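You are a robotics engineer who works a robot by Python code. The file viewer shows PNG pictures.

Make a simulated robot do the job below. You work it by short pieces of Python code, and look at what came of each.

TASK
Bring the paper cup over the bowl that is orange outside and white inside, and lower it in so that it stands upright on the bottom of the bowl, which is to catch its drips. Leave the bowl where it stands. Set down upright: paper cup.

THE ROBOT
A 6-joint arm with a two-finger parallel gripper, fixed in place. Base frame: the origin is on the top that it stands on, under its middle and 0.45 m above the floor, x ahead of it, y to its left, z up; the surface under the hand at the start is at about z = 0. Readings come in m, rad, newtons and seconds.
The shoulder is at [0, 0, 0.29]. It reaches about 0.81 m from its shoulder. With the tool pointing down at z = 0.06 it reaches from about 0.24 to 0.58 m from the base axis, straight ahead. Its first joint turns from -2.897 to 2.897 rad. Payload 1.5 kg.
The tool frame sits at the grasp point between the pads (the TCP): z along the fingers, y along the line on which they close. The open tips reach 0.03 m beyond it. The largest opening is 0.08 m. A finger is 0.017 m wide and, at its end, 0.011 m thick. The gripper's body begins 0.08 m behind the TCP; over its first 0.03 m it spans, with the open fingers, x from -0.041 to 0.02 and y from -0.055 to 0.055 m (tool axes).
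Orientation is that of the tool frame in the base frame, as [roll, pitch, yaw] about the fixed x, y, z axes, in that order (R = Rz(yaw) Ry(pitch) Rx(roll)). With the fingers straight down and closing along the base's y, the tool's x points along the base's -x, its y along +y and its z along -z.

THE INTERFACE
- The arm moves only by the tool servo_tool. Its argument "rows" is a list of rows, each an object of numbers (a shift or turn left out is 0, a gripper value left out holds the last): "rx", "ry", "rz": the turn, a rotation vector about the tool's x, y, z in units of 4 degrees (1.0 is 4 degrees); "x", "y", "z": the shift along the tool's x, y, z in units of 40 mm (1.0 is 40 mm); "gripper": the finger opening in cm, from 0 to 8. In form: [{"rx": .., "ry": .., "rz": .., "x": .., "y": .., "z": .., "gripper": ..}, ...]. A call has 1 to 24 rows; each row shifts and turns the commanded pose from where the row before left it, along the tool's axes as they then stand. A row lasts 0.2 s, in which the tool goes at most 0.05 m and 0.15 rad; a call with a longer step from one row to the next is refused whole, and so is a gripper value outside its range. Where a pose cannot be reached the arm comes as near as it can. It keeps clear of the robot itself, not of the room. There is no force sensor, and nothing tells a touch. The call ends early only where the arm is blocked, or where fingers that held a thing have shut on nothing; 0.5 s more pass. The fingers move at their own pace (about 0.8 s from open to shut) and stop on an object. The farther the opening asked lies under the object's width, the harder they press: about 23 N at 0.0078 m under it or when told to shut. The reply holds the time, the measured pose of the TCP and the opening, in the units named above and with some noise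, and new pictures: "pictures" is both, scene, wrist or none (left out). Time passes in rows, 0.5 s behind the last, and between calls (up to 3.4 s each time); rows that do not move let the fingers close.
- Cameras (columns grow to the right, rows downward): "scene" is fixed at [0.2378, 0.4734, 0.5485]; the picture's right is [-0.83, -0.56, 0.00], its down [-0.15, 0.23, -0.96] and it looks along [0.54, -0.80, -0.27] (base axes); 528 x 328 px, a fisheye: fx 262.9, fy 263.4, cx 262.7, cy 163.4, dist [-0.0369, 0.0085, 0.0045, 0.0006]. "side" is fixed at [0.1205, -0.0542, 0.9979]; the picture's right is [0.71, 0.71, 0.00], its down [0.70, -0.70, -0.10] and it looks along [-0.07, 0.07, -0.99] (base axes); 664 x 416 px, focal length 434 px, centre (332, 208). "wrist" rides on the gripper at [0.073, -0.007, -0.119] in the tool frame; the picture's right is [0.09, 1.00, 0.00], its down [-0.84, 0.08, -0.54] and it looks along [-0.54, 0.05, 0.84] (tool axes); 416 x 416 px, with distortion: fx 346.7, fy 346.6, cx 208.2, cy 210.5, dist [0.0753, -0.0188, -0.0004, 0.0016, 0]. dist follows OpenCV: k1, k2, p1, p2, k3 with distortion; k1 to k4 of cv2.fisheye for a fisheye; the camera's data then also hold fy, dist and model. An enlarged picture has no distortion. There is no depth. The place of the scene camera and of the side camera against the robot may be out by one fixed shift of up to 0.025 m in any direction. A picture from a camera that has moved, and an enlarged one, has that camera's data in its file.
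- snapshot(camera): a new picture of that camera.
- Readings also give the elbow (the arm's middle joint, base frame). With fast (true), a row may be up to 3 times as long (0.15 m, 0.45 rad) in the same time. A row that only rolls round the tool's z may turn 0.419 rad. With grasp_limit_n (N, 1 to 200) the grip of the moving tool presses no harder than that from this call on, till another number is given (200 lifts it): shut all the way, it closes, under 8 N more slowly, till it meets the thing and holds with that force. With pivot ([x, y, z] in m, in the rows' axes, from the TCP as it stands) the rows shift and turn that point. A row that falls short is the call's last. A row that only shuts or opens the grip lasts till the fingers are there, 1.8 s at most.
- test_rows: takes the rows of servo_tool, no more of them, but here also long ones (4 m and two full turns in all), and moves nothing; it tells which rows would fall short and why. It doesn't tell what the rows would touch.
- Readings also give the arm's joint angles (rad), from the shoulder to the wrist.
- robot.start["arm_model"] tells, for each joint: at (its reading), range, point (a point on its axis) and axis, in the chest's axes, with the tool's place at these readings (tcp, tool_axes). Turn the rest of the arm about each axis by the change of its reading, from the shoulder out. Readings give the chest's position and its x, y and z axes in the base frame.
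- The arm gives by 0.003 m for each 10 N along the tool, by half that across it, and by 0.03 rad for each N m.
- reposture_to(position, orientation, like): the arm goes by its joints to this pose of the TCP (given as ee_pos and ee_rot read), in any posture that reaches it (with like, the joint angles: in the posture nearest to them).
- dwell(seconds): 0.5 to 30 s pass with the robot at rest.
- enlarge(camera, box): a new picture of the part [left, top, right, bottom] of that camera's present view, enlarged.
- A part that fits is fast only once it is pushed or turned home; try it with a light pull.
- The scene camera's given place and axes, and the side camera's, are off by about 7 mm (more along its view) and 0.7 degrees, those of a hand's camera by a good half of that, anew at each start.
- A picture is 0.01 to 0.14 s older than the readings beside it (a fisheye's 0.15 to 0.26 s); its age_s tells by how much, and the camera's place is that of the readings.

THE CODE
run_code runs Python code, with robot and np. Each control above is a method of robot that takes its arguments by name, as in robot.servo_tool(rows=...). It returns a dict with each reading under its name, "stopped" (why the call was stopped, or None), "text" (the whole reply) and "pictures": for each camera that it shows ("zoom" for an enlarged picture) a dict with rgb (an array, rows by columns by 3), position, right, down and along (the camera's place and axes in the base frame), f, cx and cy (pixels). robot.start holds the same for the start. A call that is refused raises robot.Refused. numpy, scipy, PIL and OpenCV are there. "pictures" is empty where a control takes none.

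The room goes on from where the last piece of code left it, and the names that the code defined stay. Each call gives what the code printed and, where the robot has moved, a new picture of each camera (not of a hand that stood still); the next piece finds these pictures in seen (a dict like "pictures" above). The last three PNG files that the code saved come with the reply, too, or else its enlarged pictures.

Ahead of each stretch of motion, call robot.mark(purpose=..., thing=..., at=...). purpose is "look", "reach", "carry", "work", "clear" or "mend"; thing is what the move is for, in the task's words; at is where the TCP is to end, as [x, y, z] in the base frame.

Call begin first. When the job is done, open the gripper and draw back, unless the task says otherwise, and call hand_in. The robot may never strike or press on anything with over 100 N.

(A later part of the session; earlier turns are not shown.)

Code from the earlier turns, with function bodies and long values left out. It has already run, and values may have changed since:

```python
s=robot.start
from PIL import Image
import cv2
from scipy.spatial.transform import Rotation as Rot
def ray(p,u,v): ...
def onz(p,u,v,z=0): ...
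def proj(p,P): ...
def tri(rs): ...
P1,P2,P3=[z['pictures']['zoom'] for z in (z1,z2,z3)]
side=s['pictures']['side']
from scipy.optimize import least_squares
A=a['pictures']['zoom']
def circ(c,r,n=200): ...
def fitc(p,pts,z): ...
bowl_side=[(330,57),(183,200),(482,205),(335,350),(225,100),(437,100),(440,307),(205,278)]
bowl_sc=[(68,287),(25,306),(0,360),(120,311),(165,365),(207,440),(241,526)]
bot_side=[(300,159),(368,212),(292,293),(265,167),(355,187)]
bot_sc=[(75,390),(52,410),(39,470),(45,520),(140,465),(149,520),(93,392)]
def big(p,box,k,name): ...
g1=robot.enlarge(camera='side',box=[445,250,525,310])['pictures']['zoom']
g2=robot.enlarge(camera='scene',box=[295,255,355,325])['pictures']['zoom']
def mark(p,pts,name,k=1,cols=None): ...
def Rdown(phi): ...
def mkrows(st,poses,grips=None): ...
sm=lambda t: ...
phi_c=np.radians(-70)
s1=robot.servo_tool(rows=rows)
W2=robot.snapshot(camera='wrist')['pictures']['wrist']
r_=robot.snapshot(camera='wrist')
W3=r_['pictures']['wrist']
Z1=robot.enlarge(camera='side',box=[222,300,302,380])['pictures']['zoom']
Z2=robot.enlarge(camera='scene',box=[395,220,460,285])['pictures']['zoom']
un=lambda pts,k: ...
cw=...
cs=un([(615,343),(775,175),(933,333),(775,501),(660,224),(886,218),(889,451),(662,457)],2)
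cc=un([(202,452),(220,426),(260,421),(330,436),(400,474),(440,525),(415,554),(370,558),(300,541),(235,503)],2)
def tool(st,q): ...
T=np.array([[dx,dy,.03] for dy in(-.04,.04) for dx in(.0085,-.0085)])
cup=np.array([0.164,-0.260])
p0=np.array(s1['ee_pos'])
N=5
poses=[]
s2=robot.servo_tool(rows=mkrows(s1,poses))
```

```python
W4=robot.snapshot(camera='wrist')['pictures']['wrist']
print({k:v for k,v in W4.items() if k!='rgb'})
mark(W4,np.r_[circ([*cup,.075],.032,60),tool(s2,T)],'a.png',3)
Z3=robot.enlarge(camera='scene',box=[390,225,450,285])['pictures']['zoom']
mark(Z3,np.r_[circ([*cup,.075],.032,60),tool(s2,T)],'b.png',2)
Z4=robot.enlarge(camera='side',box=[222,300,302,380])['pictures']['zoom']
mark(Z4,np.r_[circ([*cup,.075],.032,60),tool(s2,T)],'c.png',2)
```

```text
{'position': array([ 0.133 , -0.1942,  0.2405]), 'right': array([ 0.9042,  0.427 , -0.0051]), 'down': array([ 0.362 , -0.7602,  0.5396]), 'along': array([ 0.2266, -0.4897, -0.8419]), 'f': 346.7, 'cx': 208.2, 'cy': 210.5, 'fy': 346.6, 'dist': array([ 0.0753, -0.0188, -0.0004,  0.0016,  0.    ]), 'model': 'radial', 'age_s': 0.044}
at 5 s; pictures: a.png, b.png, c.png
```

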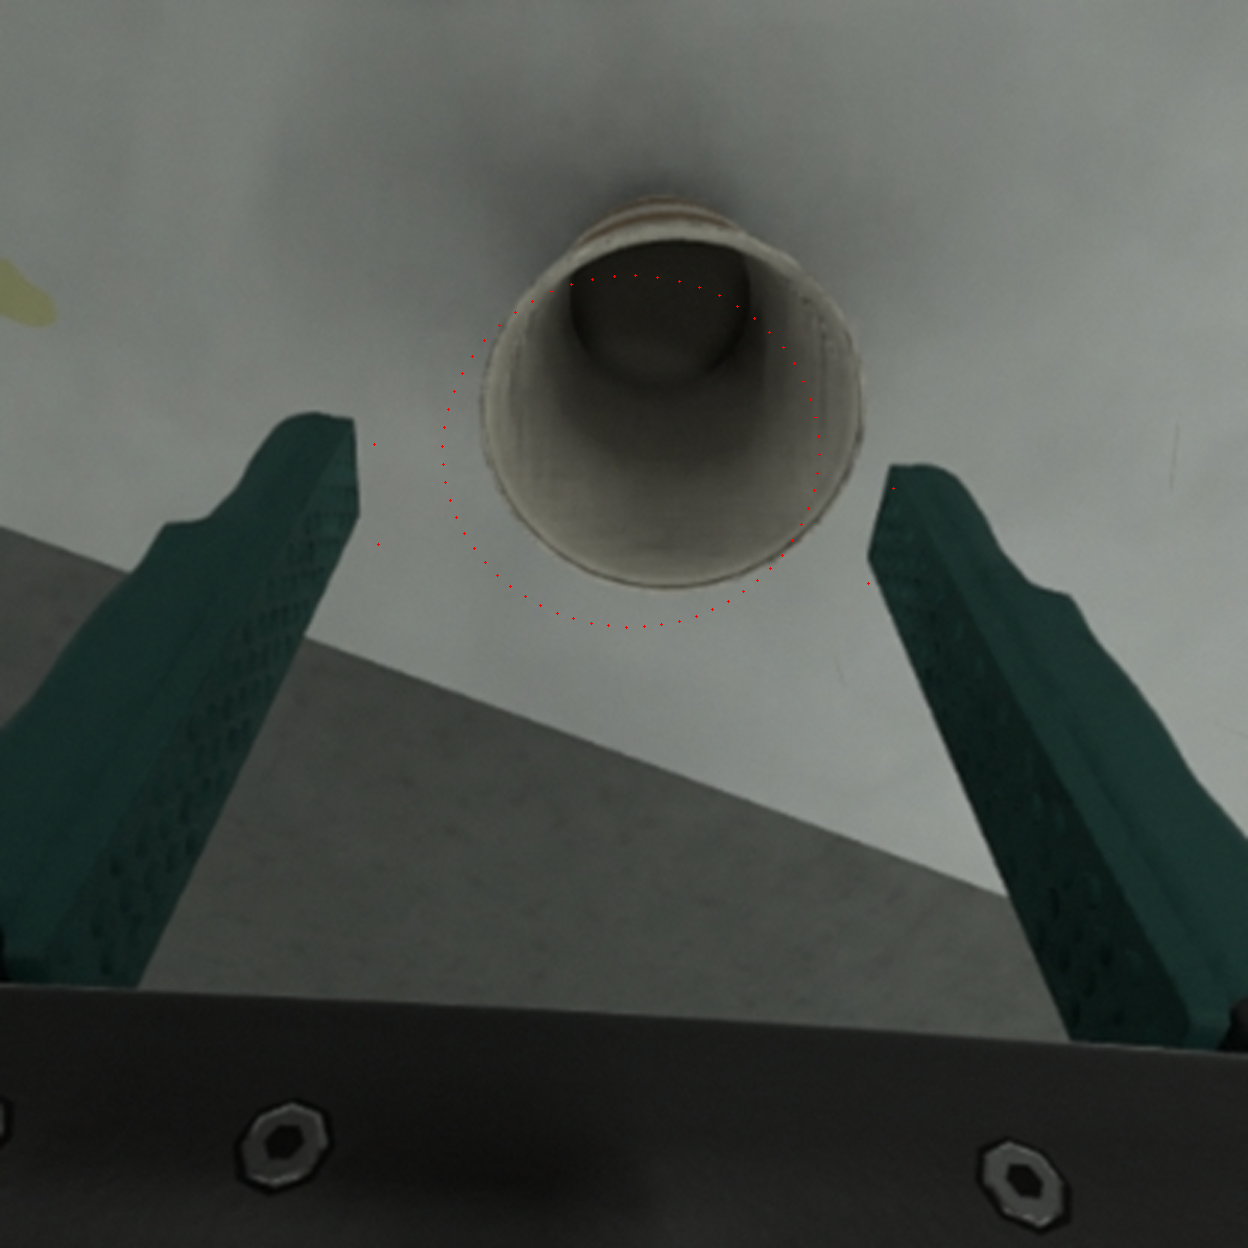

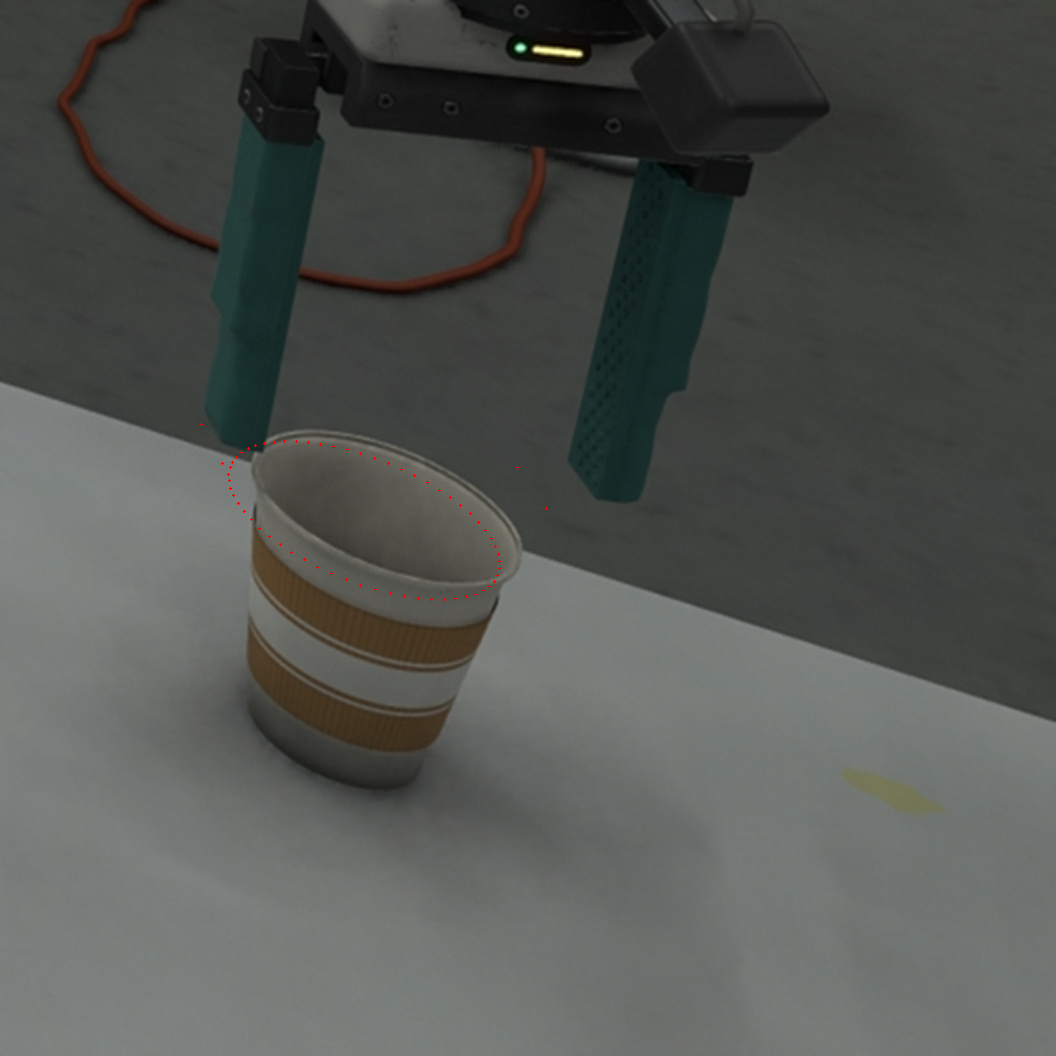

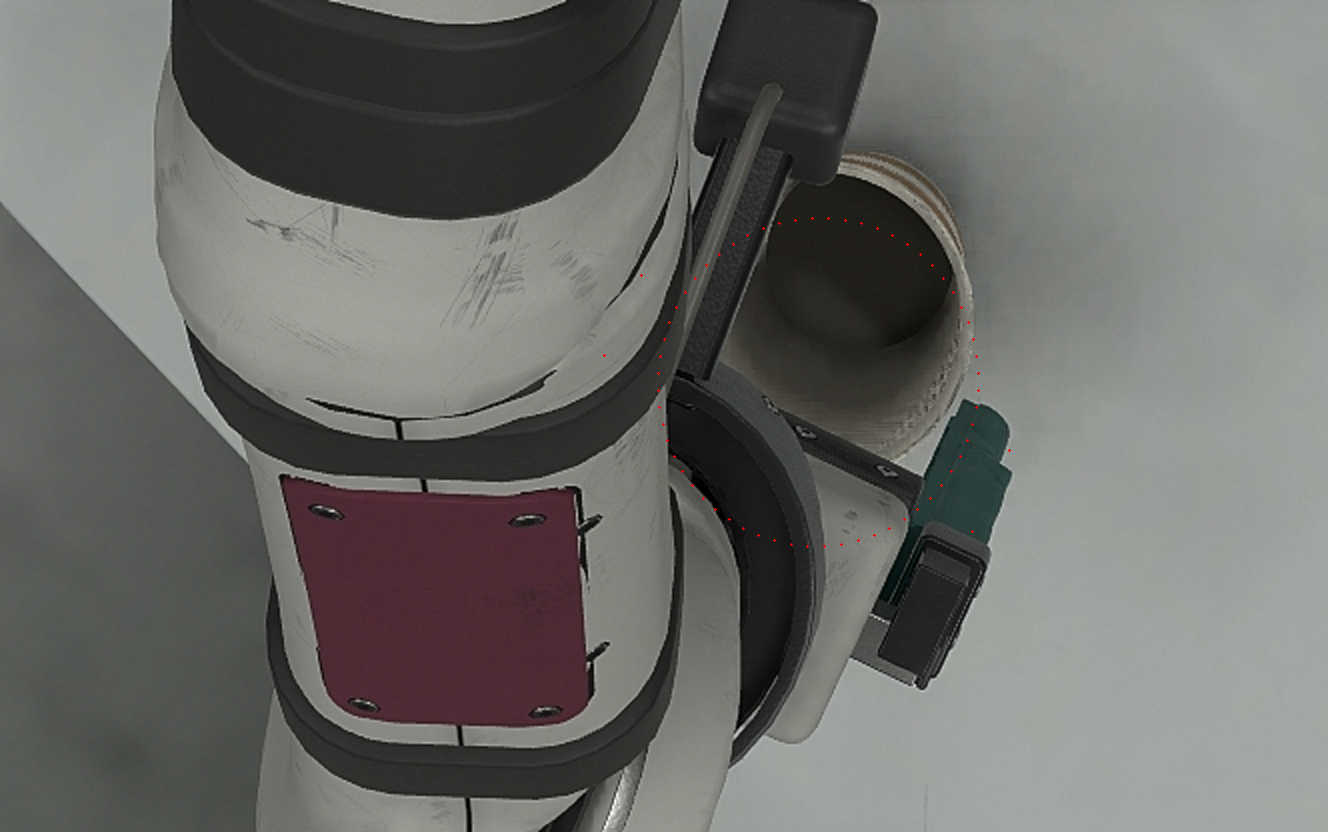

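```python
print(np.abs(cv2.GaussianBlur(W4['rgb'],(5,5),0).astype(int)-cv2.GaussianBlur(seen['wrist']['rgb'],(5,5),0))[60:210,150:300].max())
cw=un([(480,405),(495,335),(530,285),(590,247),(670,228),(745,238),(800,268),(845,322),(865,405),(850,475),(800,541),(735,578),(668,591),(590,576),(525,527),(490,465)],3)
for z in (.07,.075,.08): 
    c=fitc(W4,cw,z);c2=fitc(W4,[(u+4,v+6.5) for u,v in cw],z);print(z,c,c2[0])
print(fitc(Z4,un([(973,315),(960,252),(915,193),(860,165),(964,375),(935,425),(897,459)],2),.075))
```

```text
14
0.07 (array([ 0.168 , -0.252 ,  0.0327]), np.float64(0.0005076085322431728)) [ 0.1715 -0.2543  0.0332]
0.075 (array([ 0.167 , -0.2503,  0.0317]), np.float64(0.0004927226521391562)) [ 0.1704 -0.2526  0.0323]
0.08 (array([ 0.166 , -0.2486,  0.0308]), np.float64(0.0004778367720628465)) [ 0.1692 -0.2508  0.0313]
(array([ 0.1551, -0.2521,  0.0317]), np.float64(0.00012151651433561783))
at 5 s; pictures: none, as the robot has not moved
```

```python
cup=np.array([0.169,-0.2517])
p0=np.array(s2['ee_pos'])
poses=[([*(p0[:2]+(cup-p0[:2])*f),z],Rdown(phi_c)) for f,z in [(.55,.118),(1,.109),(1,.095),(1,.080),(1,.069),(1,.064),(1,.064),(1,.064)]]
rows=mkrows(s2,poses)
rows[-2]={};rows[-1]={'gripper':0}
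robot.mark(purpose='reach',thing='paper cup',at=[0.169,-0.2517,0.064])
rows[-2]={'z':0}
s3=robot.servo_tool(rows=rows,grasp_limit_n=5);print(s3['text'])
```

```text
time_s: 9.1
ee_pos: [0.1677, -0.2512, 0.0642]
ee_rot: [3.138, 0.0, 1.924]
finger_gap: 0.0586
joint angles: [0.986, 0.506, 0.0, 2.262, -0.098, 0.433, 0.112]
elbow: [0.0925, -0.1434, 0.5381]
joints allow a turn about the tool's z of: [2.793, -3.142]
chest position: [0.0006, 0.0005, 0.29]
chest axes: [[1.0, 0.0, 0.0], [0.0, 1.0, 0.0], [0.0, 0.0, 1.0]]
at 9 s; pictures: scene, wrist, side
```

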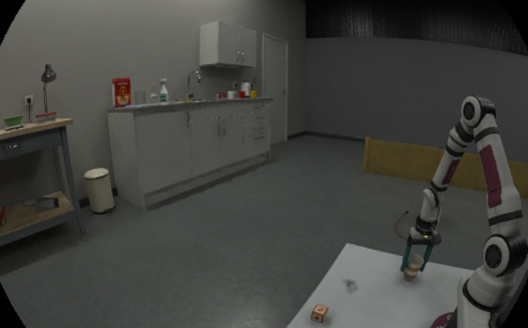

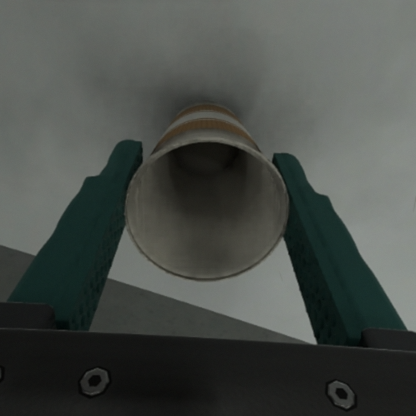

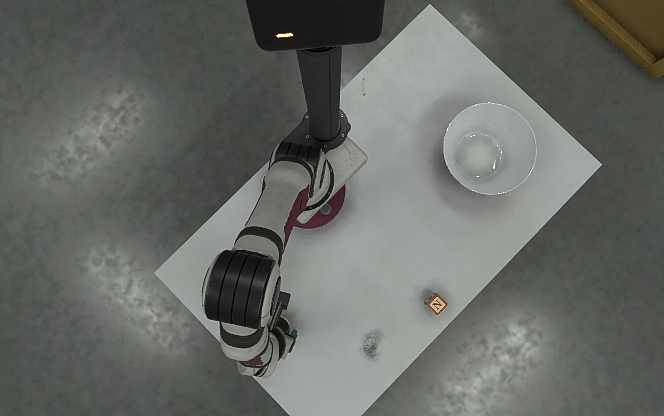

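```python
Wg=robot.snapshot(camera='wrist')['pictures']['wrist']
Z5=robot.enlarge(camera='scene',box=[385,230,445,290])['pictures']['zoom']
B1=robot.enlarge(camera='side',box=[420,85,560,215])['pictures']['zoom']
def adj(p,x):
    q=dict(p);R=Rot.from_rotvec(x[3:6]);q['position']=p['position']+x[:3]
    for k in('right','down','along'):q[k]=R.apply(p[k])
    return q
obs_sc=[(g2,tool(s,T[0]),(604,487)),(g2,tool(s,T[1]),(510,445)),(Z2,tool(s1,T[0]),(597,368)),(Z2,tool(s1,T[1]),(569,337)),(Z2,tool(s1,T[2]),(312,327)),(Z3,tool(s2,T[0]),(597,499)),(Z3,tool(s2,T[1]),(568,460)),(Z3,tool(s2,T[2]),(263,451))]
obs_sd=[(g1,tool(s,T[0]),(373,335)),(Z1,tool(s1,T[2]),(598,546)),(Z4,tool(s2,T[2]),(963,399))]
def res(x):
    r=[]
    for obs,xx in((obs_sc,x[:6]),(obs_sd,x[6:12])):
        for p,P,uv in obs:
            o,d=ray(adj(p,xx),*un([uv],2)[0]);r+=list(np.cross(P-o,d)/.0015)
        r+=list(xx[:3]/.015)+list(xx[3:]/.008)
    r+=list((x[:3]-x[6:9])/.008)
    bx,by,h,R,hb,Rb=x[12:]
    for p,xx,pts,z,rr,sg in((P1,x[6:12],bowl_side,h,R,.0015),(A,x[:6],bowl_sc,h,R,.002),(P1,x[6:12],bot_side,hb,Rb,.003),(A,x[:6],bot_sc,hb,Rb,.004)):
        for u,v in pts: r.append((np.linalg.norm(onz(adj(p,xx),u,v,z)[:2]-[bx,by])-rr)/sg)
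    r.append((hb-.012)/.006)
    return np.array(r)
f=least_squares(res,[0]*12+[.215,.34,.085,.1,.01,.05],x_scale=.01,diff_step=None);X=f.x;print(X,np.abs(f.fun).max())
bowl=X[12:14]
big(Z5,(0,0,528,528),2,'a.png');mark(adj(B1,X[6:12]),circ([*bowl,X[14]],X[15],80),'b.png',2)
```

```text
[ 0.0071  0.0089 -0.0076 -0.004   0.0021  0.0049  0.0098  0.0051 -0.0095
 -0.0072 -0.0036  0.0009  0.2166  0.3353  0.0842  0.0988  0.0151  0.0493] 1.0312246859081609
at 9 s; pictures: a.png, b.png
```

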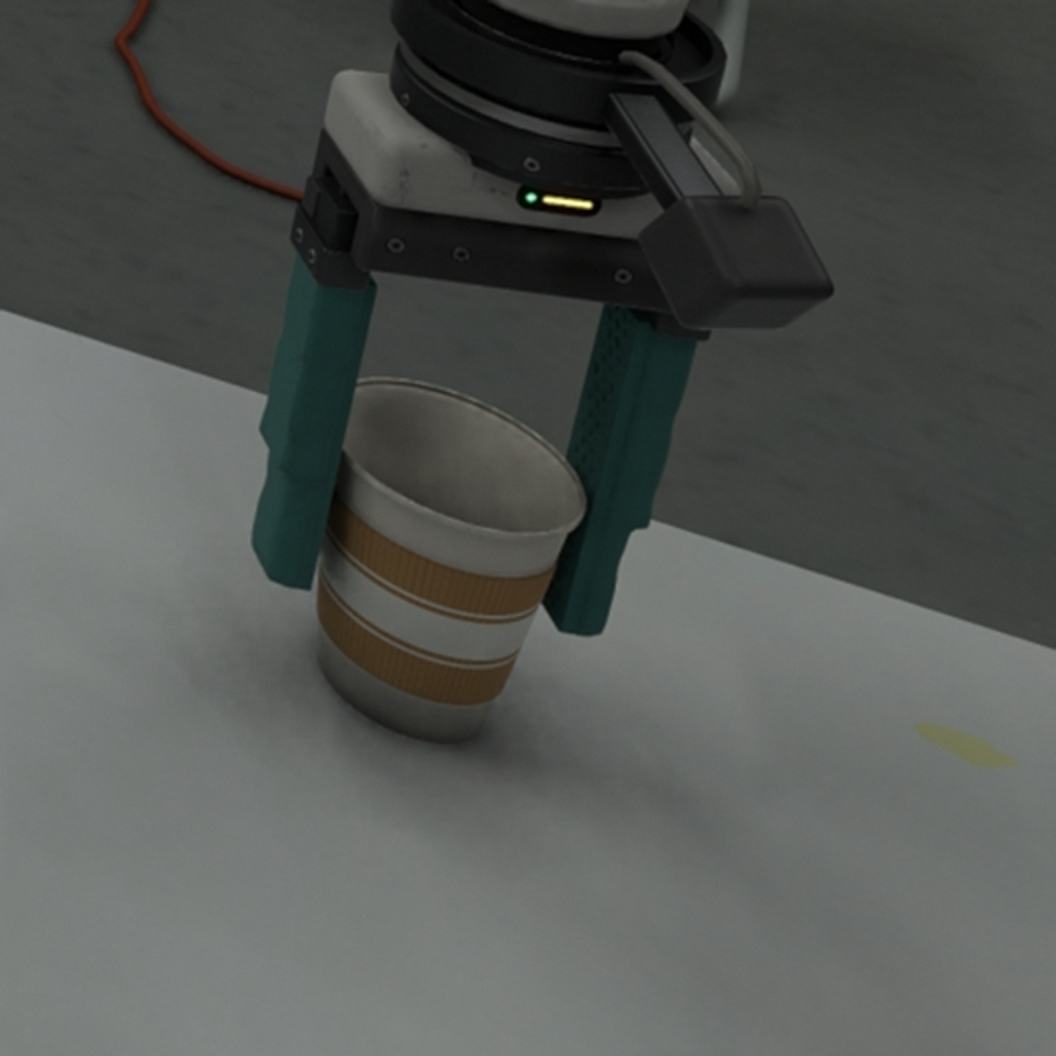

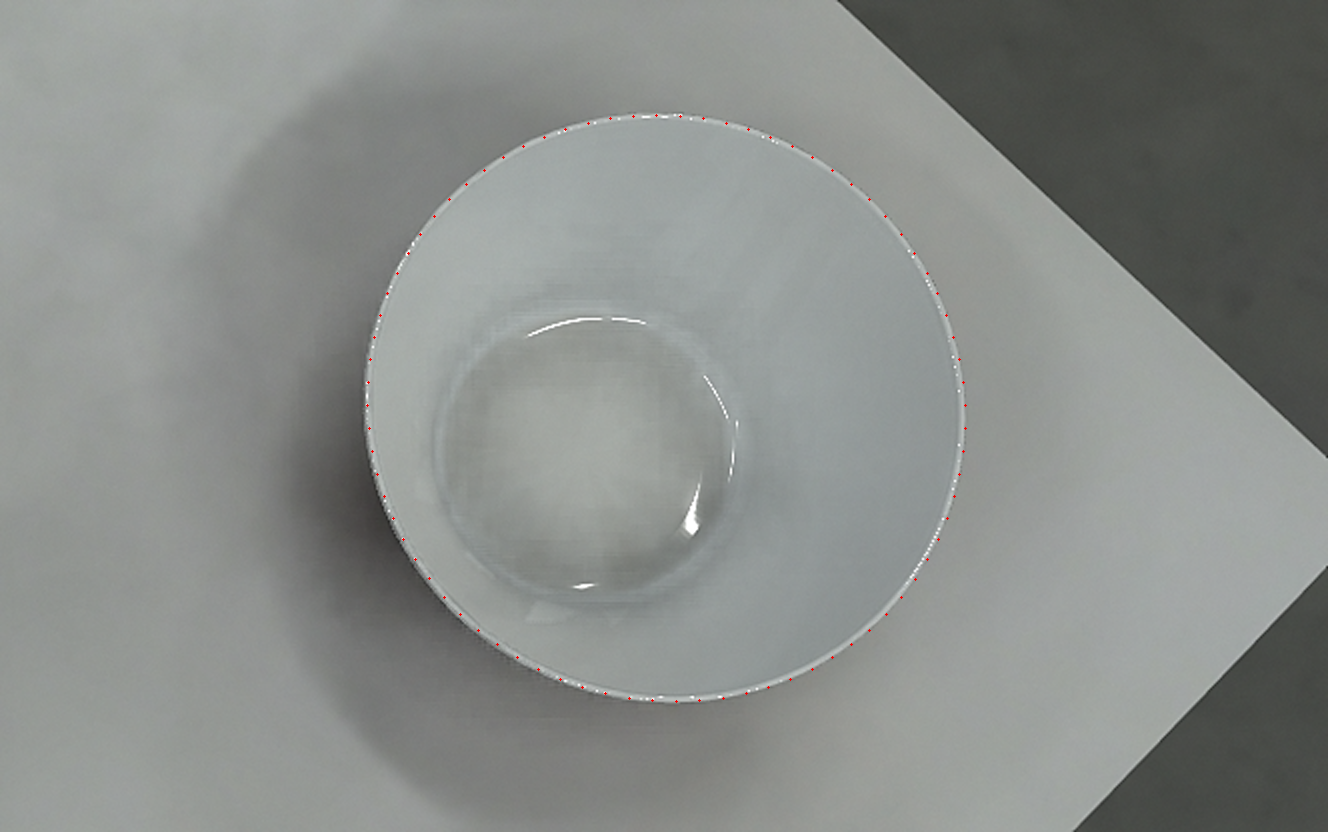

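```python
from scipy.interpolate import BSpline
p0=np.array(s3['ee_pos'])
ctrl=np.array([p0,p0+[0,0,.06],[0.205,-0.225,0.175],[0.31,-0.06,0.19],[0.31,0.15,0.19],[0.245,0.295,0.188],[*bowl,0.178]])
k=3;n=len(ctrl);kn=np.r_[[0]*k,np.linspace(0,1,n-k+1),[1]*k];sp=BSpline(kn,ctrl,k)
uu=np.linspace(0,1,1000);PP=sp(uu);L=np.r_[0,np.cumsum(np.linalg.norm(np.diff(PP,axis=0),axis=1))]
N=24;v=np.minimum(1,np.minimum((np.arange(N)+.7)/5,(N-np.arange(N)-.4)/4.5));S_=np.cumsum(v)/v.sum()*L[-1]
pts=np.stack([np.interp(S_,L,PP[:,j]) for j in range(3)],1)
az=np.arctan2(pts[:,1],pts[:,0]);az0=np.arctan2(p0[1],p0[0])
phi_b=np.radians(40)
poses=[(q,Rdown(phi_c+(phi_b-phi_c)*(a_-az0)/(az[-1]-az0))) for q,a_ in zip(pts,az)]
rows=mkrows(s3,poses)
print(L[-1],max(np.linalg.norm([r['x'],r['y'],r['z']])*.04 for r in rows),max(abs(r['rz'])*4 for r in rows));print(pts)
t=robot.test_rows(rows=rows);print(t['text'])
if 'every row is in reach' in t['text']:
    robot.mark(purpose='carry',thing='paper cup',at=[float(bowl[0]),float(bowl[1]),0.072])
    s4=robot.servo_tool(rows=rows);print(s4['text'])
```

```text
0.7118435423590395 0.036375164787446186 6.888877124394105
[[ 0.1677 -0.2512  0.0693]
 [ 0.1683 -0.2508  0.0816]
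 [ 0.1706 -0.2489  0.101 ]
 [ 0.1779 -0.2427  0.1261]
 [ 0.1944 -0.2262  0.1507]
 [ 0.2155 -0.2011  0.1661]
 [ 0.236  -0.1724  0.175 ]
 [ 0.2548 -0.1417  0.1805]
 [ 0.2713 -0.1095  0.1841]
 [ 0.285  -0.0759  0.1864]
 [ 0.2955 -0.0411  0.1879]
 [ 0.3022 -0.0054  0.1889]
 [ 0.3054  0.0308  0.1895]
 [ 0.3054  0.0672  0.1897]
 [ 0.3022  0.1034  0.1897]
 [ 0.2963  0.1393  0.1896]
 [ 0.2879  0.1747  0.1893]
 [ 0.2771  0.2094  0.1888]
 [ 0.2645  0.2435  0.1878]
 [ 0.2499  0.2768  0.186 ]
 [ 0.2367  0.3026  0.1836]
 [ 0.2262  0.3207  0.181 ]
 [ 0.2193  0.3314  0.1789]
 [ 0.2166  0.3353  0.178 ]]
every row is in reach
time_s: 14.1
ee_pos: [0.2208, 0.3352, 0.1764]
ee_rot: [-3.138, -0.006, -2.447]
finger_gap: 0.0528
joint angles: [-0.991, 0.461, 0.0, 1.751, -0.298, 1.094, 0.002]
elbow: [0.0889, 0.1324, 0.5442]
joints allow a turn about the tool's z of: [2.967, -2.967]
chest position: [0.0006, 0.0005, 0.29]
chest axes: [[1.0, 0.0, 0.0], [0.0, 1.0, 0.0], [0.0, 0.0, 1.0]]
at 14 s; pictures: scene, wrist, side
```

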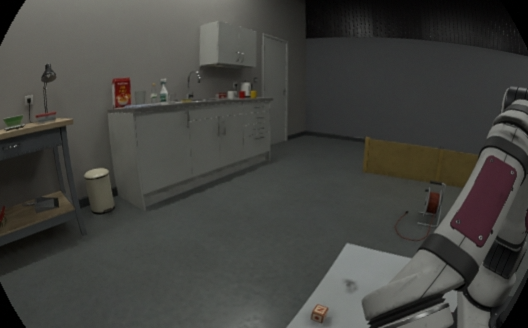

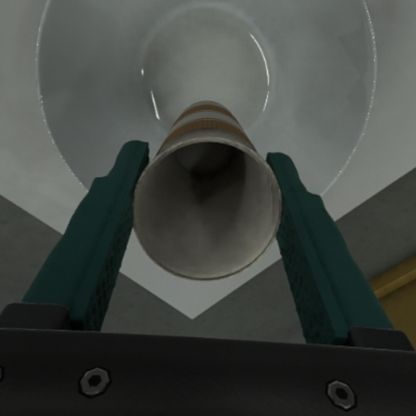

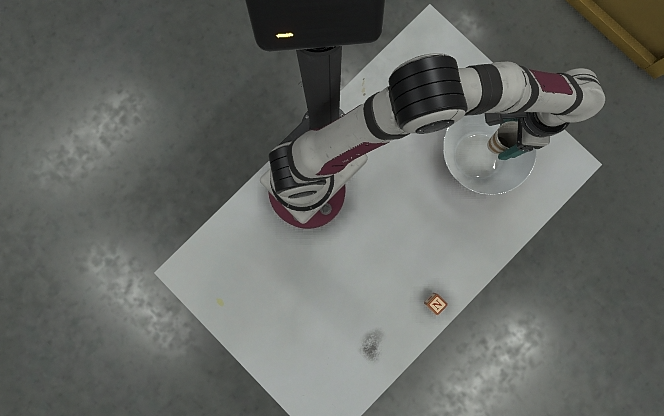

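```python
W5=robot.snapshot(camera='wrist')['pictures']['wrist']
print({k:v for k,v in W5.items() if k!='rgb'})
Z6=robot.enlarge(camera='wrist',box=[110,90,310,290])['pictures']['zoom']
B2=robot.enlarge(camera='side',box=[440,100,560,200])['pictures']['zoom']
cr=lambda p:cv2.resize(p['rgb'][90:290,110:310],(600,600),interpolation=cv2.INTER_CUBIC)
Image.fromarray(np.clip(np.hstack([cr(Wg),cv2.resize(Z6['rgb'],(600,600))])*1.7,0,255).astype('uint8')).save('a.png')
mark(W5,np.r_[circ([*bowl,X[14]],X[15],80),circ([*bowl,X[16]],X[17],40)],'b.png',3)
big(B2,(0,0,664,416),2,'c.png')
```

```text
{'position': array([0.1674, 0.2852, 0.2958]), 'right': array([-0.708 ,  0.7062, -0.0021]), 'down': array([0.5946, 0.5978, 0.5378]), 'along': array([ 0.3811,  0.3794, -0.8431]), 'f': 346.7, 'cx': 208.2, 'cy': 210.5, 'fy': 346.6, 'dist': array([ 0.0753, -0.0188, -0.0004,  0.0016,  0.    ]), 'model': 'radial', 'age_s': 0.022}
at 14 s; pictures: a.png, b.png, c.png
```

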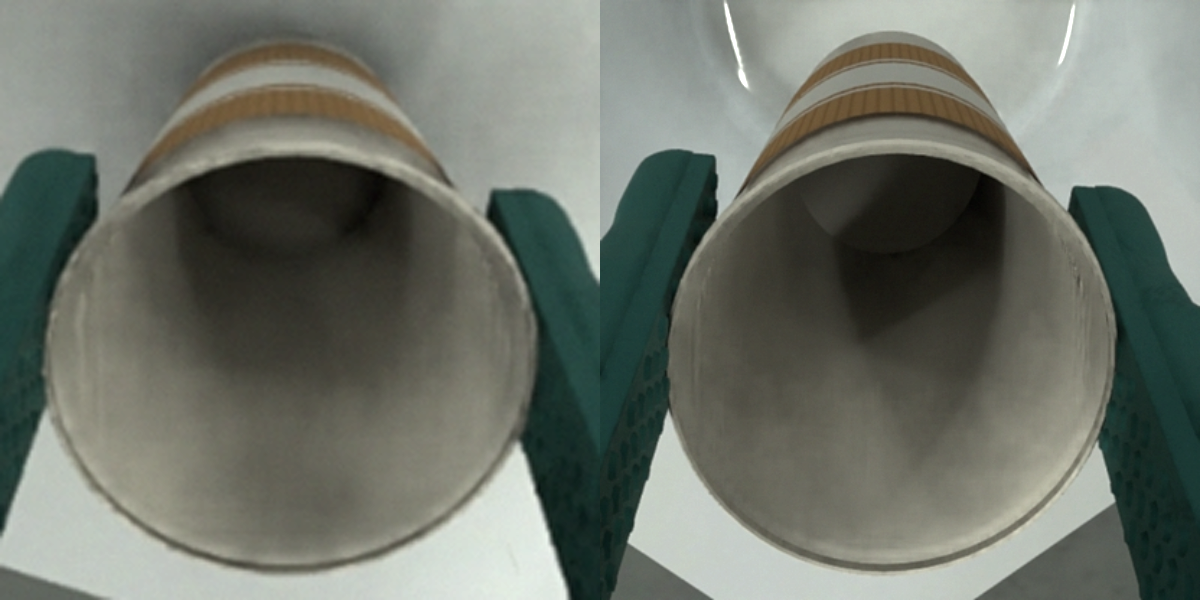

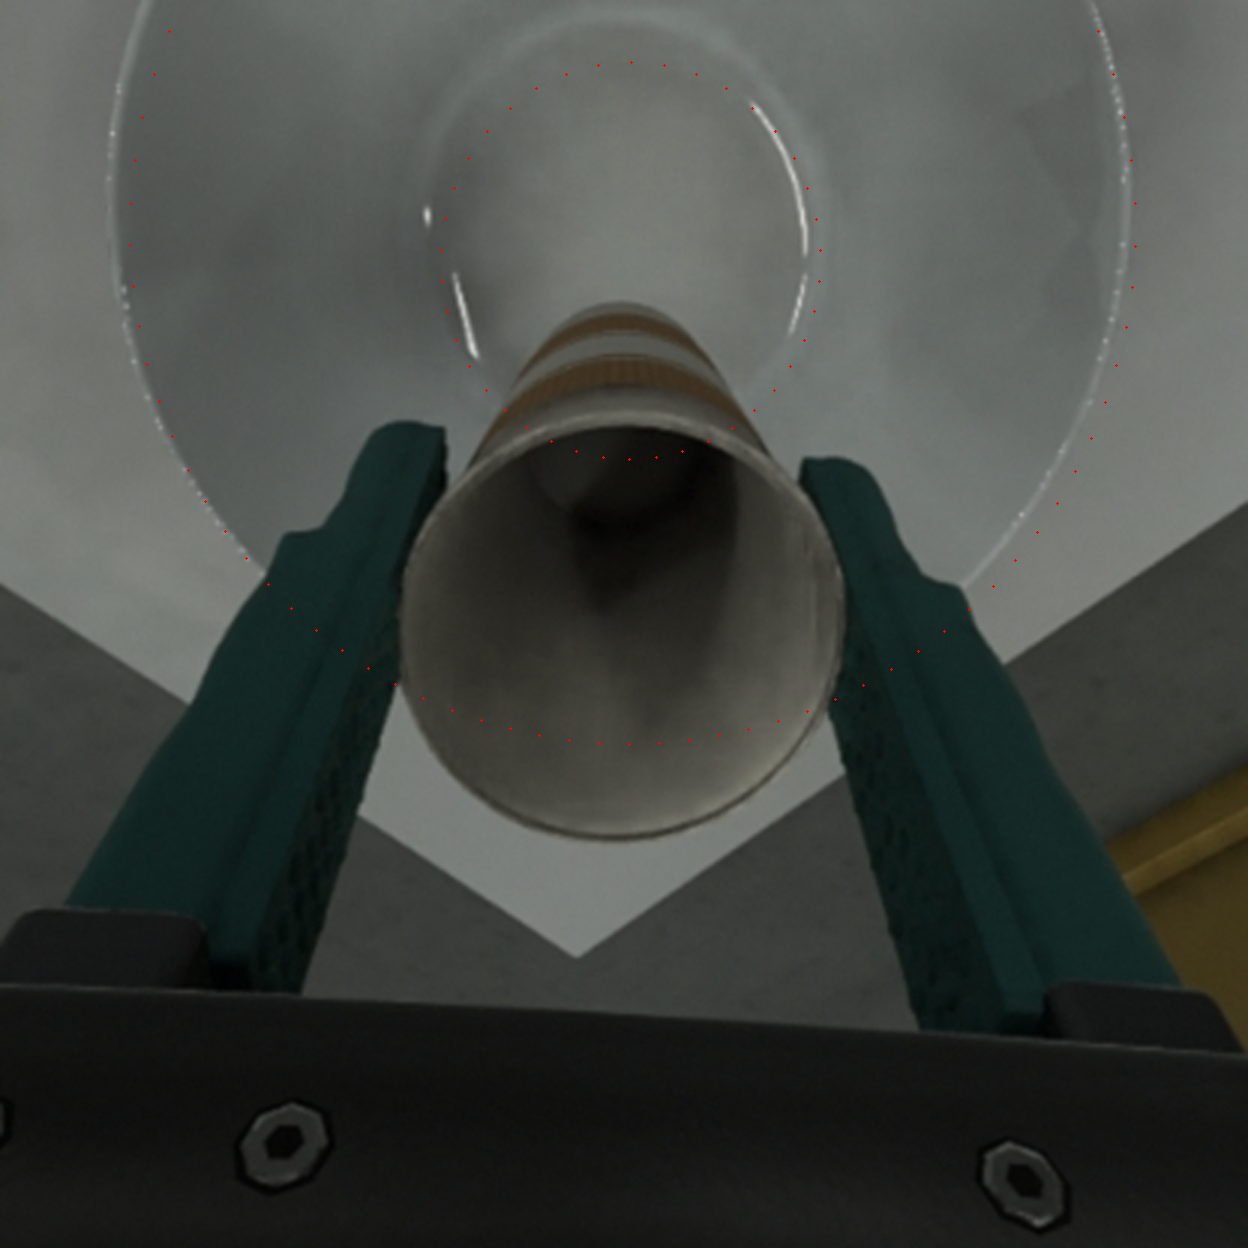

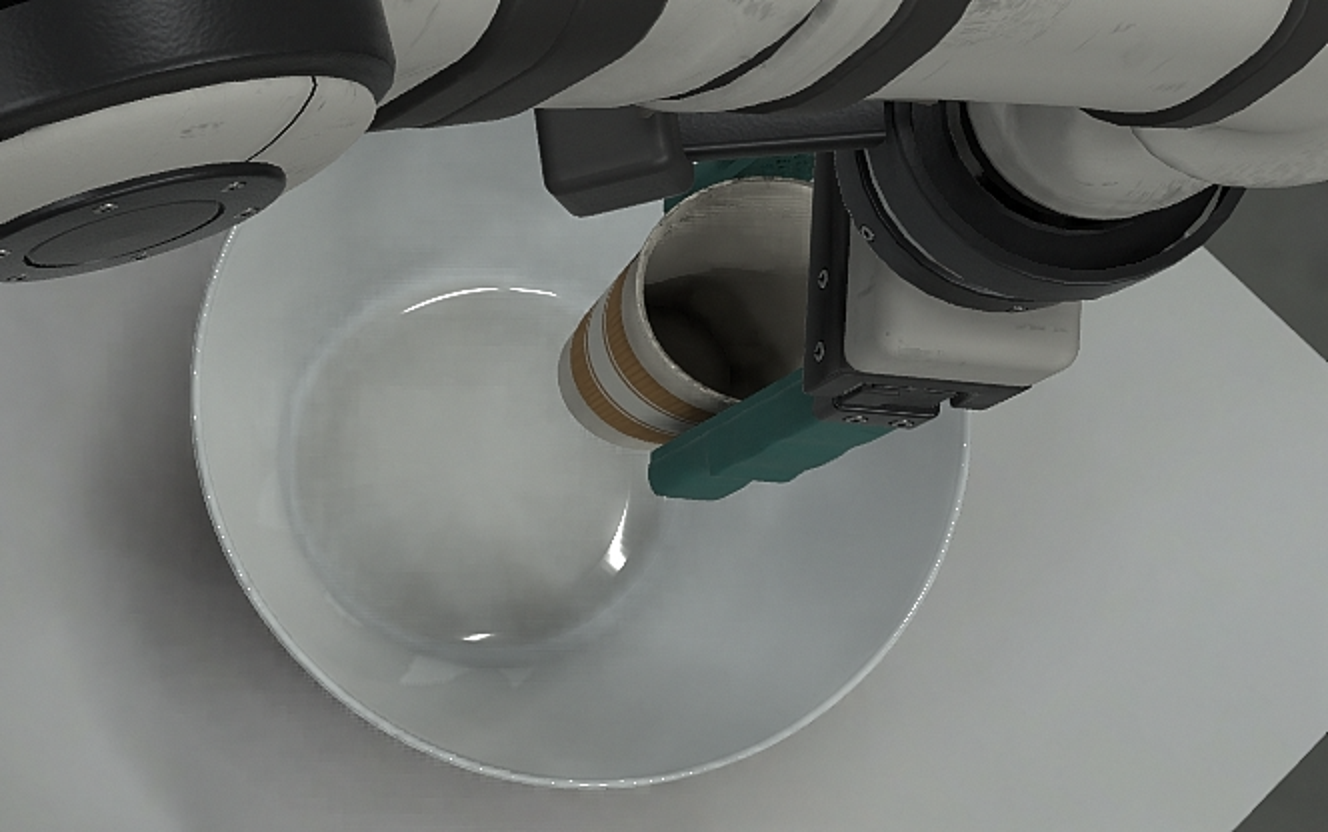

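```python
rimw=un([(145,5),(119,90),(111,190),(124,300),(147,397),(197,490),(245,558),(1094,5),(1117,95),(1126,185),(1117,295),(1091,400),(1061,452),(1020,516),(968,582)],3)
ringw=un([(427,215),(455,273),(475,355),(752,103),(790,170),(806,250),(804,280),(791,333)],3)
ring2=un([(620,12),(520,38),(455,105),(425,200),(445,320),(490,395),(720,38),(790,115),(823,220),(805,330),(760,392)],3)
Tt=np.array([[dx,dy,.03] for dy in(-.0264,.0264) for dx in(.0085,)])
pr=proj(W5,tool(s4,Tt));ob=np.array(un([(445,428),(803,459)],3));off=(pr-ob).mean(0);print(off)
for o in ((0,0),off):
    print('off',o)
    for z in (.075,.084,.09): print('rim',z,fitc(W5,np.array(rimw)+o,z))
    for z in (0,.005,.01,.015): print('ring',z,fitc(W5,np.array(ringw)+o,z),fitc(W5,np.array(ring2)+o,z))
    print('corner',onz(W5,*(np.array(un([(577,958)],3)[0])+o)),onz(adj(side,X[6:12]),602,164))
```

```text
[-3.1515  6.6646]
off (0, 0)
rim 0.075 (array([0.2169, 0.3316, 0.1026]), np.float64(0.000789870549011279))
rim 0.084 (array([0.2149, 0.3297, 0.0984]), np.float64(0.0007576747387955385))
rim 0.09 (array([0.2135, 0.3284, 0.0956]), np.float64(0.0007362108647600701))
ring 0 (array([0.2169, 0.333 , 0.0498]), np.float64(0.0037198932851289224)) (array([0.2155, 0.3316, 0.0546]), np.float64(0.001470034880745423))
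ring 0.005 (array([0.2161, 0.3322, 0.0489]), np.float64(0.00365701476529514)) (array([0.2147, 0.3308, 0.0537]), np.float64(0.0014451864200484346))
ring 0.01 (array([0.2152, 0.3314, 0.0481]), np.float64(0.0035941362476587593)) (array([0.2139, 0.33  , 0.0528]), np.float64(0.001420337959494651))
ring 0.015 (array([0.2144, 0.3306, 0.0473]), np.float64(0.0035312577286572278)) (array([0.2131, 0.3292, 0.0519]), np.float64(0.00139548949899531))
corner [0.4296 0.5182 0.    ] [0.4321 0.5264 0.    ]
off [-3.1515  6.6646]
rim 0.075 (array([0.2214, 0.3333, 0.1039]), np.float64(0.0011775710825011054))
rim 0.084 (array([0.2192, 0.3313, 0.0997]), np.float64(0.0011295722615096287))
rim 0.09 (array([0.2177, 0.33  , 0.0968]), np.float64(0.0010975730465860867))
ring 0 (array([0.2223, 0.3347, 0.0504]), np.float64(0.0036329297005300645)) (array([0.221 , 0.3333, 0.0555]), np.float64(0.0014860443252883715))
ring 0.005 (array([0.2214, 0.3339, 0.0496]), np.float64(0.0035715211508351233)) (array([0.22  , 0.3325, 0.0545]), np.float64(0.0014609252523868146))
ring 0.01 (array([0.2205, 0.333 , 0.0487]), np.float64(0.0035101126013753134)) (array([0.2191, 0.3317, 0.0536]), np.float64(0.0014358061792805882))
ring 0.015 (array([0.2195, 0.3322, 0.0479]), np.float64(0.0034487040520205167)) (array([0.2182, 0.3309, 0.0527]), np.float64(0.0014106871063486875))
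corner [0.4414 0.524  0.    ] [0.4321 0.5264 0.    ]
at 14 s; pictures: none, as the robot has not moved
```

```python
bowl=np.array([0.217,0.332]);p0=np.array(s4['ee_pos'])
zs=[.171,.159,.142,.124,.107,.093,.083,.077,.073,.071];fs=[.1,.3,.55,.8,1,1,1,1,1,1]
poses=[([*(p0[:2]+(bowl-p0[:2])*f_),z],Rdown(phi_b)) for f_,z in zip(fs,zs)]
robot.mark(purpose='carry',thing='paper cup',at=[0.217,0.332,0.071])
s5=robot.servo_tool(rows=mkrows(s4,poses),grasp_limit_n=3);print(s5['text'])
W6=robot.snapshot(camera='wrist')['pictures']['wrist']
Z7=robot.enlarge(camera='wrist',box=[110,90,310,290])['pictures']['zoom']
B3=robot.enlarge(camera='side',box=[440,100,560,200])['pictures']['zoom']
Image.fromarray(np.clip(np.hstack([cv2.resize(Z6['rgb'],(600,600)),cv2.resize(Z7['rgb'],(600,600))])*1.7,0,255).astype('uint8')).save('a.png')
big(W6,(0,0,416,416),3,'b.png');big(B3,(0,0,664,416),2,'c.png')
```

```text
time_s: 16.4
ee_pos: [0.2152, 0.3323, 0.0706]
ee_rot: [3.137, 0.004, -2.447]
finger_gap: 0.0528
joint angles: [-0.993, 0.667, 0.0, 1.861, -0.175, 0.707, 0.11]
elbow: [0.1151, 0.1783, 0.5091]
joints allow a turn about the tool's z of: [2.793, -3.142]
chest position: [0.0006, 0.0005, 0.29]
chest axes: [[1.0, 0.0, 0.0], [0.0, 1.0, 0.0], [0.0, 0.0, 1.0]]
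at 16 s; pictures: scene, wrist, side, a.png, b.png, c.png
```

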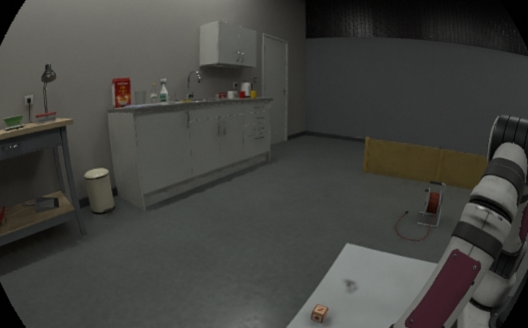

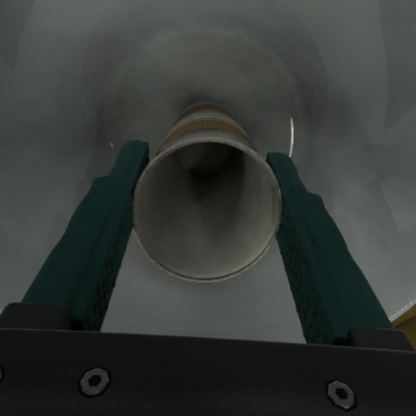

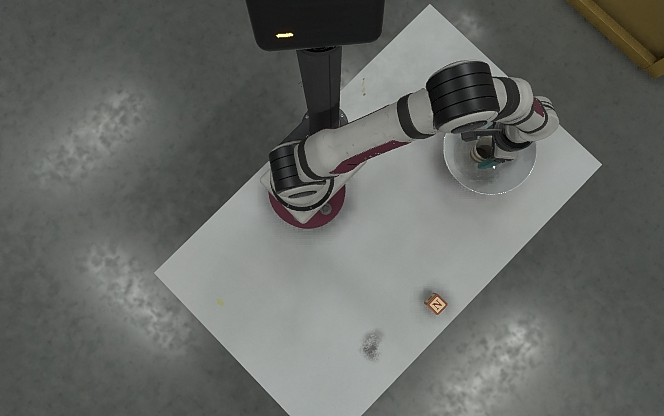

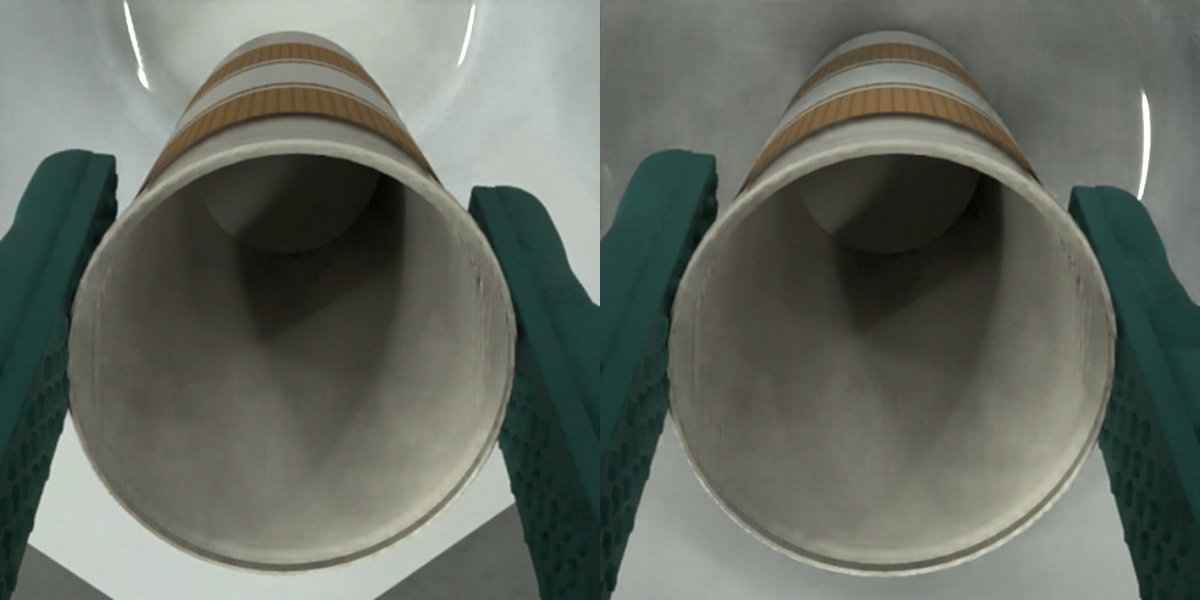

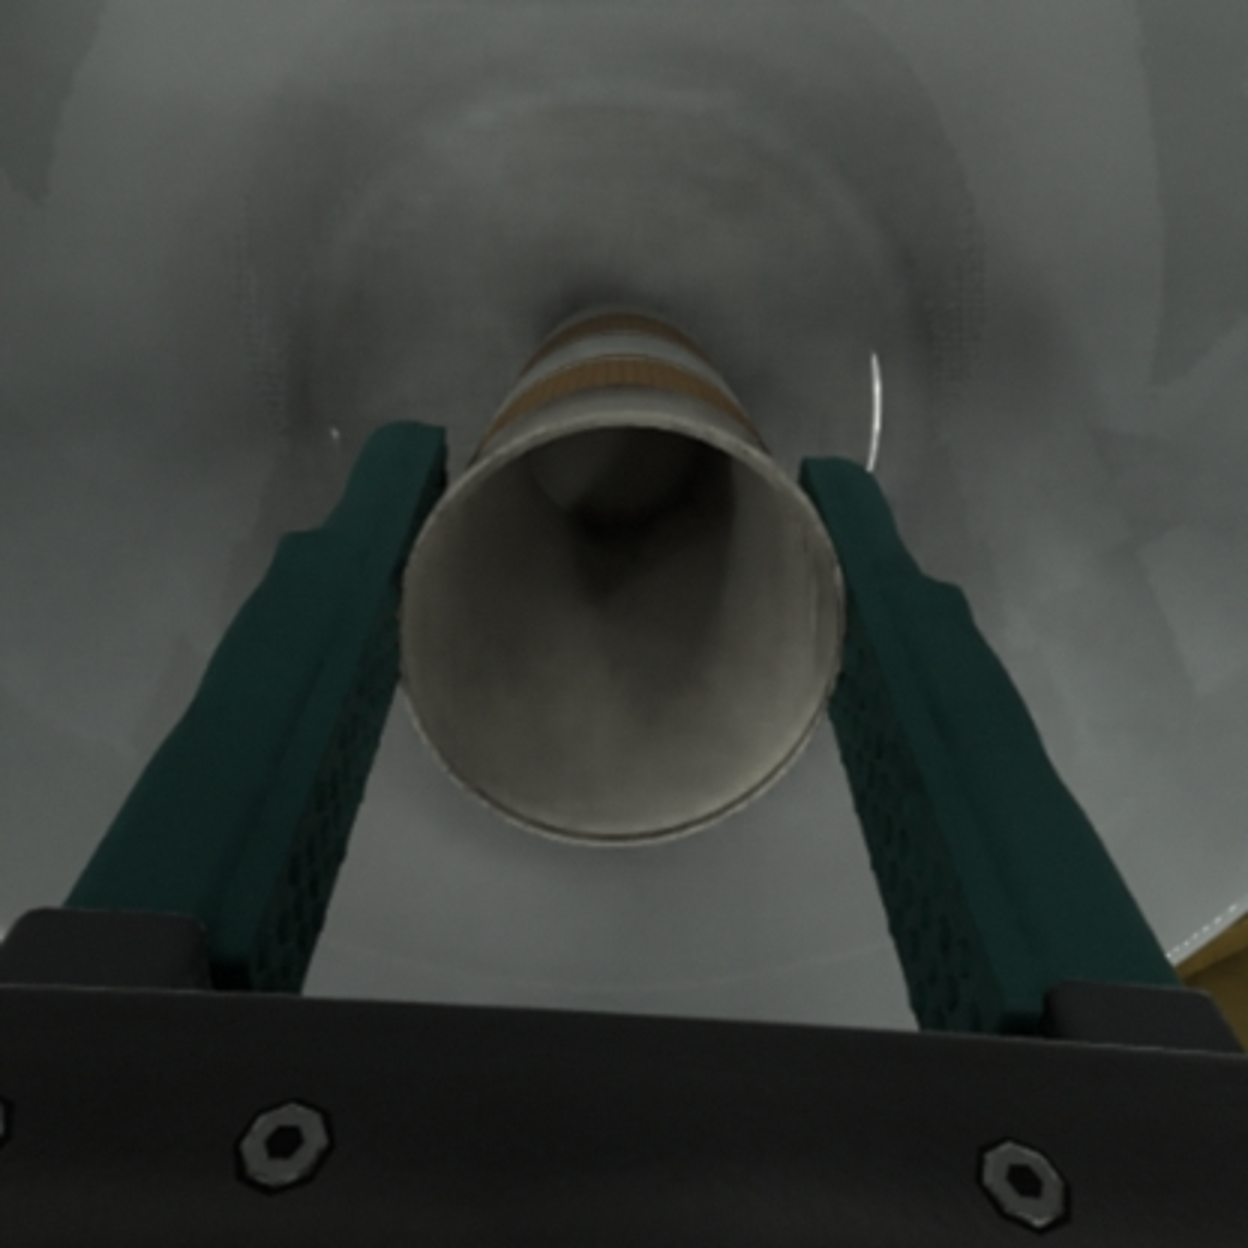

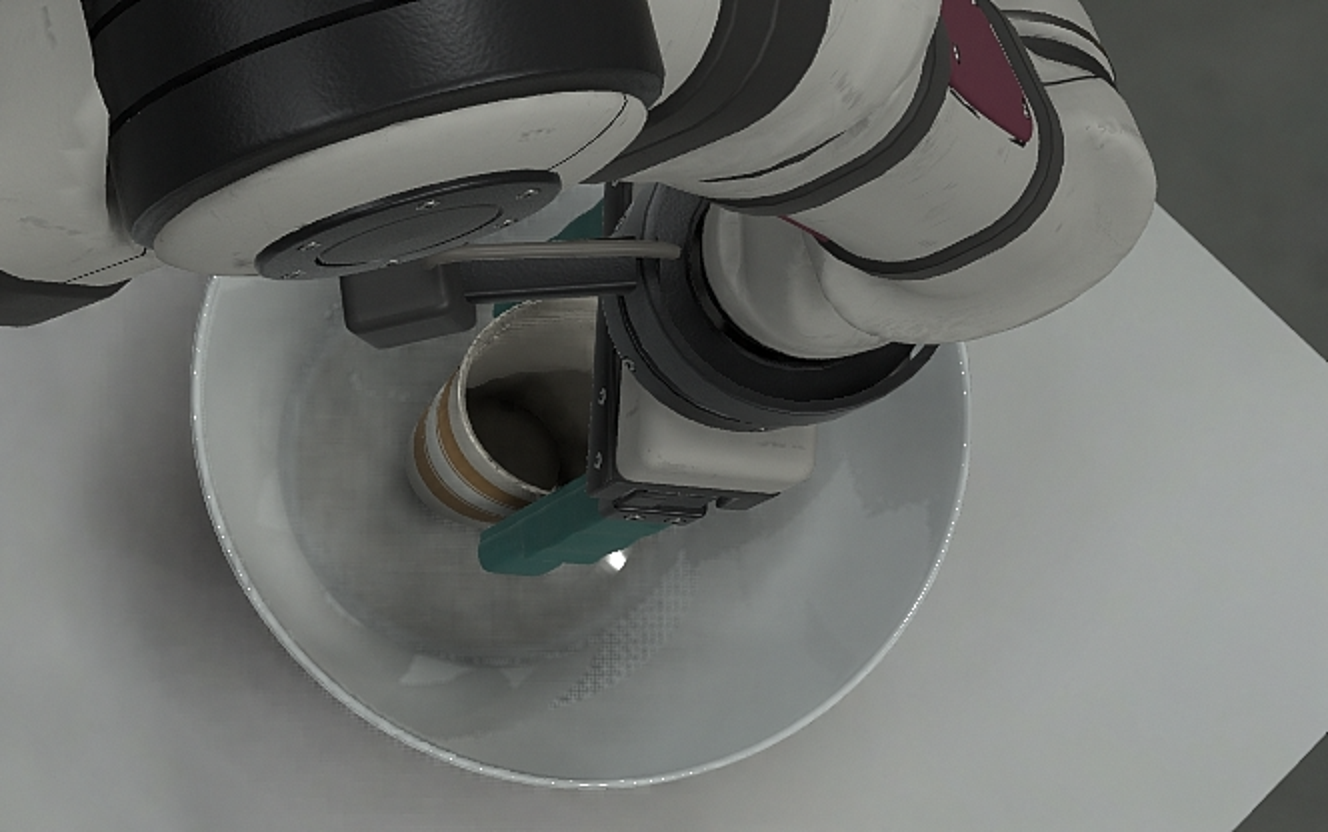

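```python
ring3=un([(610,95),(500,110),(430,140),(360,205),(325,285),(720,108),(800,155),(870,225),(905,310)],3)
sp3=un([(335,433),(874,355),(878,410),(871,468)],3)
for o in((0,0),off):
  for z in (0,.005,.01,.015,.02): print(z,fitc(W5,np.array(ring2)+o,z)[0],fitc(W6,np.array(ring3)+o,z)[0])
ga=cv2.cvtColor(Z6['rgb'],cv2.COLOR_RGB2GRAY).astype(float);gb=cv2.cvtColor(Z7['rgb'],cv2.COLOR_RGB2GRAY).astype(float)
print(ga.shape)
for r0,r1 in((20,50),(55,85),(92,112),(385,405)):
    print(np.round(ga[r0:r1,195:210].mean(1)));print(np.round(gb[r0:r1,195:210].mean(1)))
```

```text
0 [0.2155 0.3316 0.0546] [0.2203 0.3337 0.0578]
0.005 [0.2147 0.3308 0.0537] [0.2189 0.3323 0.0562]
0.01 [0.2139 0.33   0.0528] [0.2174 0.3308 0.0547]
0.015 [0.2131 0.3292 0.0519] [0.2159 0.3294 0.0532]
0.02 [0.2123 0.3284 0.051 ] [0.2144 0.328  0.0517]
0 [0.221  0.3333 0.0555] [0.2237 0.3347 0.0581]
0.005 [0.22   0.3325 0.0545] [0.2222 0.3333 0.0566]
0.01 [0.2191 0.3317 0.0536] [0.2206 0.3318 0.055 ]
0.015 [0.2182 0.3309 0.0527] [0.219  0.3304 0.0535]
0.02 [0.2173 0.3301 0.0517] [0.2174 0.329  0.052 ]
(416, 416)
[117. 103.  80.  79.  79.  79.  78.  78.  79.  70.  53.  51.  52.  51.
  51.  51.  52.  52.  51.  49.  60.  76.  59.  61.  83.  83.  82.  82.
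  82.  83.]
[43. 55. 68. 68. 68. 68. 68. 69. 71. 63. 48. 47. 47. 47. 48. 48. 48. 49.
 48. 48. 56. 71. 57. 59. 78. 80. 79. 79. 79. 82.]
[84. 78. 56. 56. 77. 67. 51. 50. 51. 51. 51. 51. 51. 51. 51. 51. 51. 51.
 51. 51. 51. 51. 41. 27. 25. 33. 45. 56. 65. 73.]
[93. 90. 66. 66. 90. 79. 62. 62. 64. 64. 64. 64. 65. 64. 64. 65. 65. 64.
 64. 64. 65. 65. 52. 34. 31. 40. 52. 64. 76. 86.]
[ 76.  77.  77.  77.  87. 100. 101.  98.  90.  85.  81.  80.  80.  81.
  53.  23.  22.  23.  23.  23.]
[ 89.  90.  90.  90.  96. 102. 103. 102.  94.  88.  83.  82.  81.  83.
  55.  25.  24.  24.  24.  24.]
[ 99.  96.  94.  94.  96.  84.  59.  54.  56.  54.  62.  96. 107. 107.
 117. 121. 120. 120. 120. 119.]
[ 98.  95.  92.  93.  95.  83.  58.  53.  53.  52.  60.  94. 105. 108.
  96.  81.  79.  78.  78.  78.]
at 16 s; pictures: none, as the robot has not moved
```

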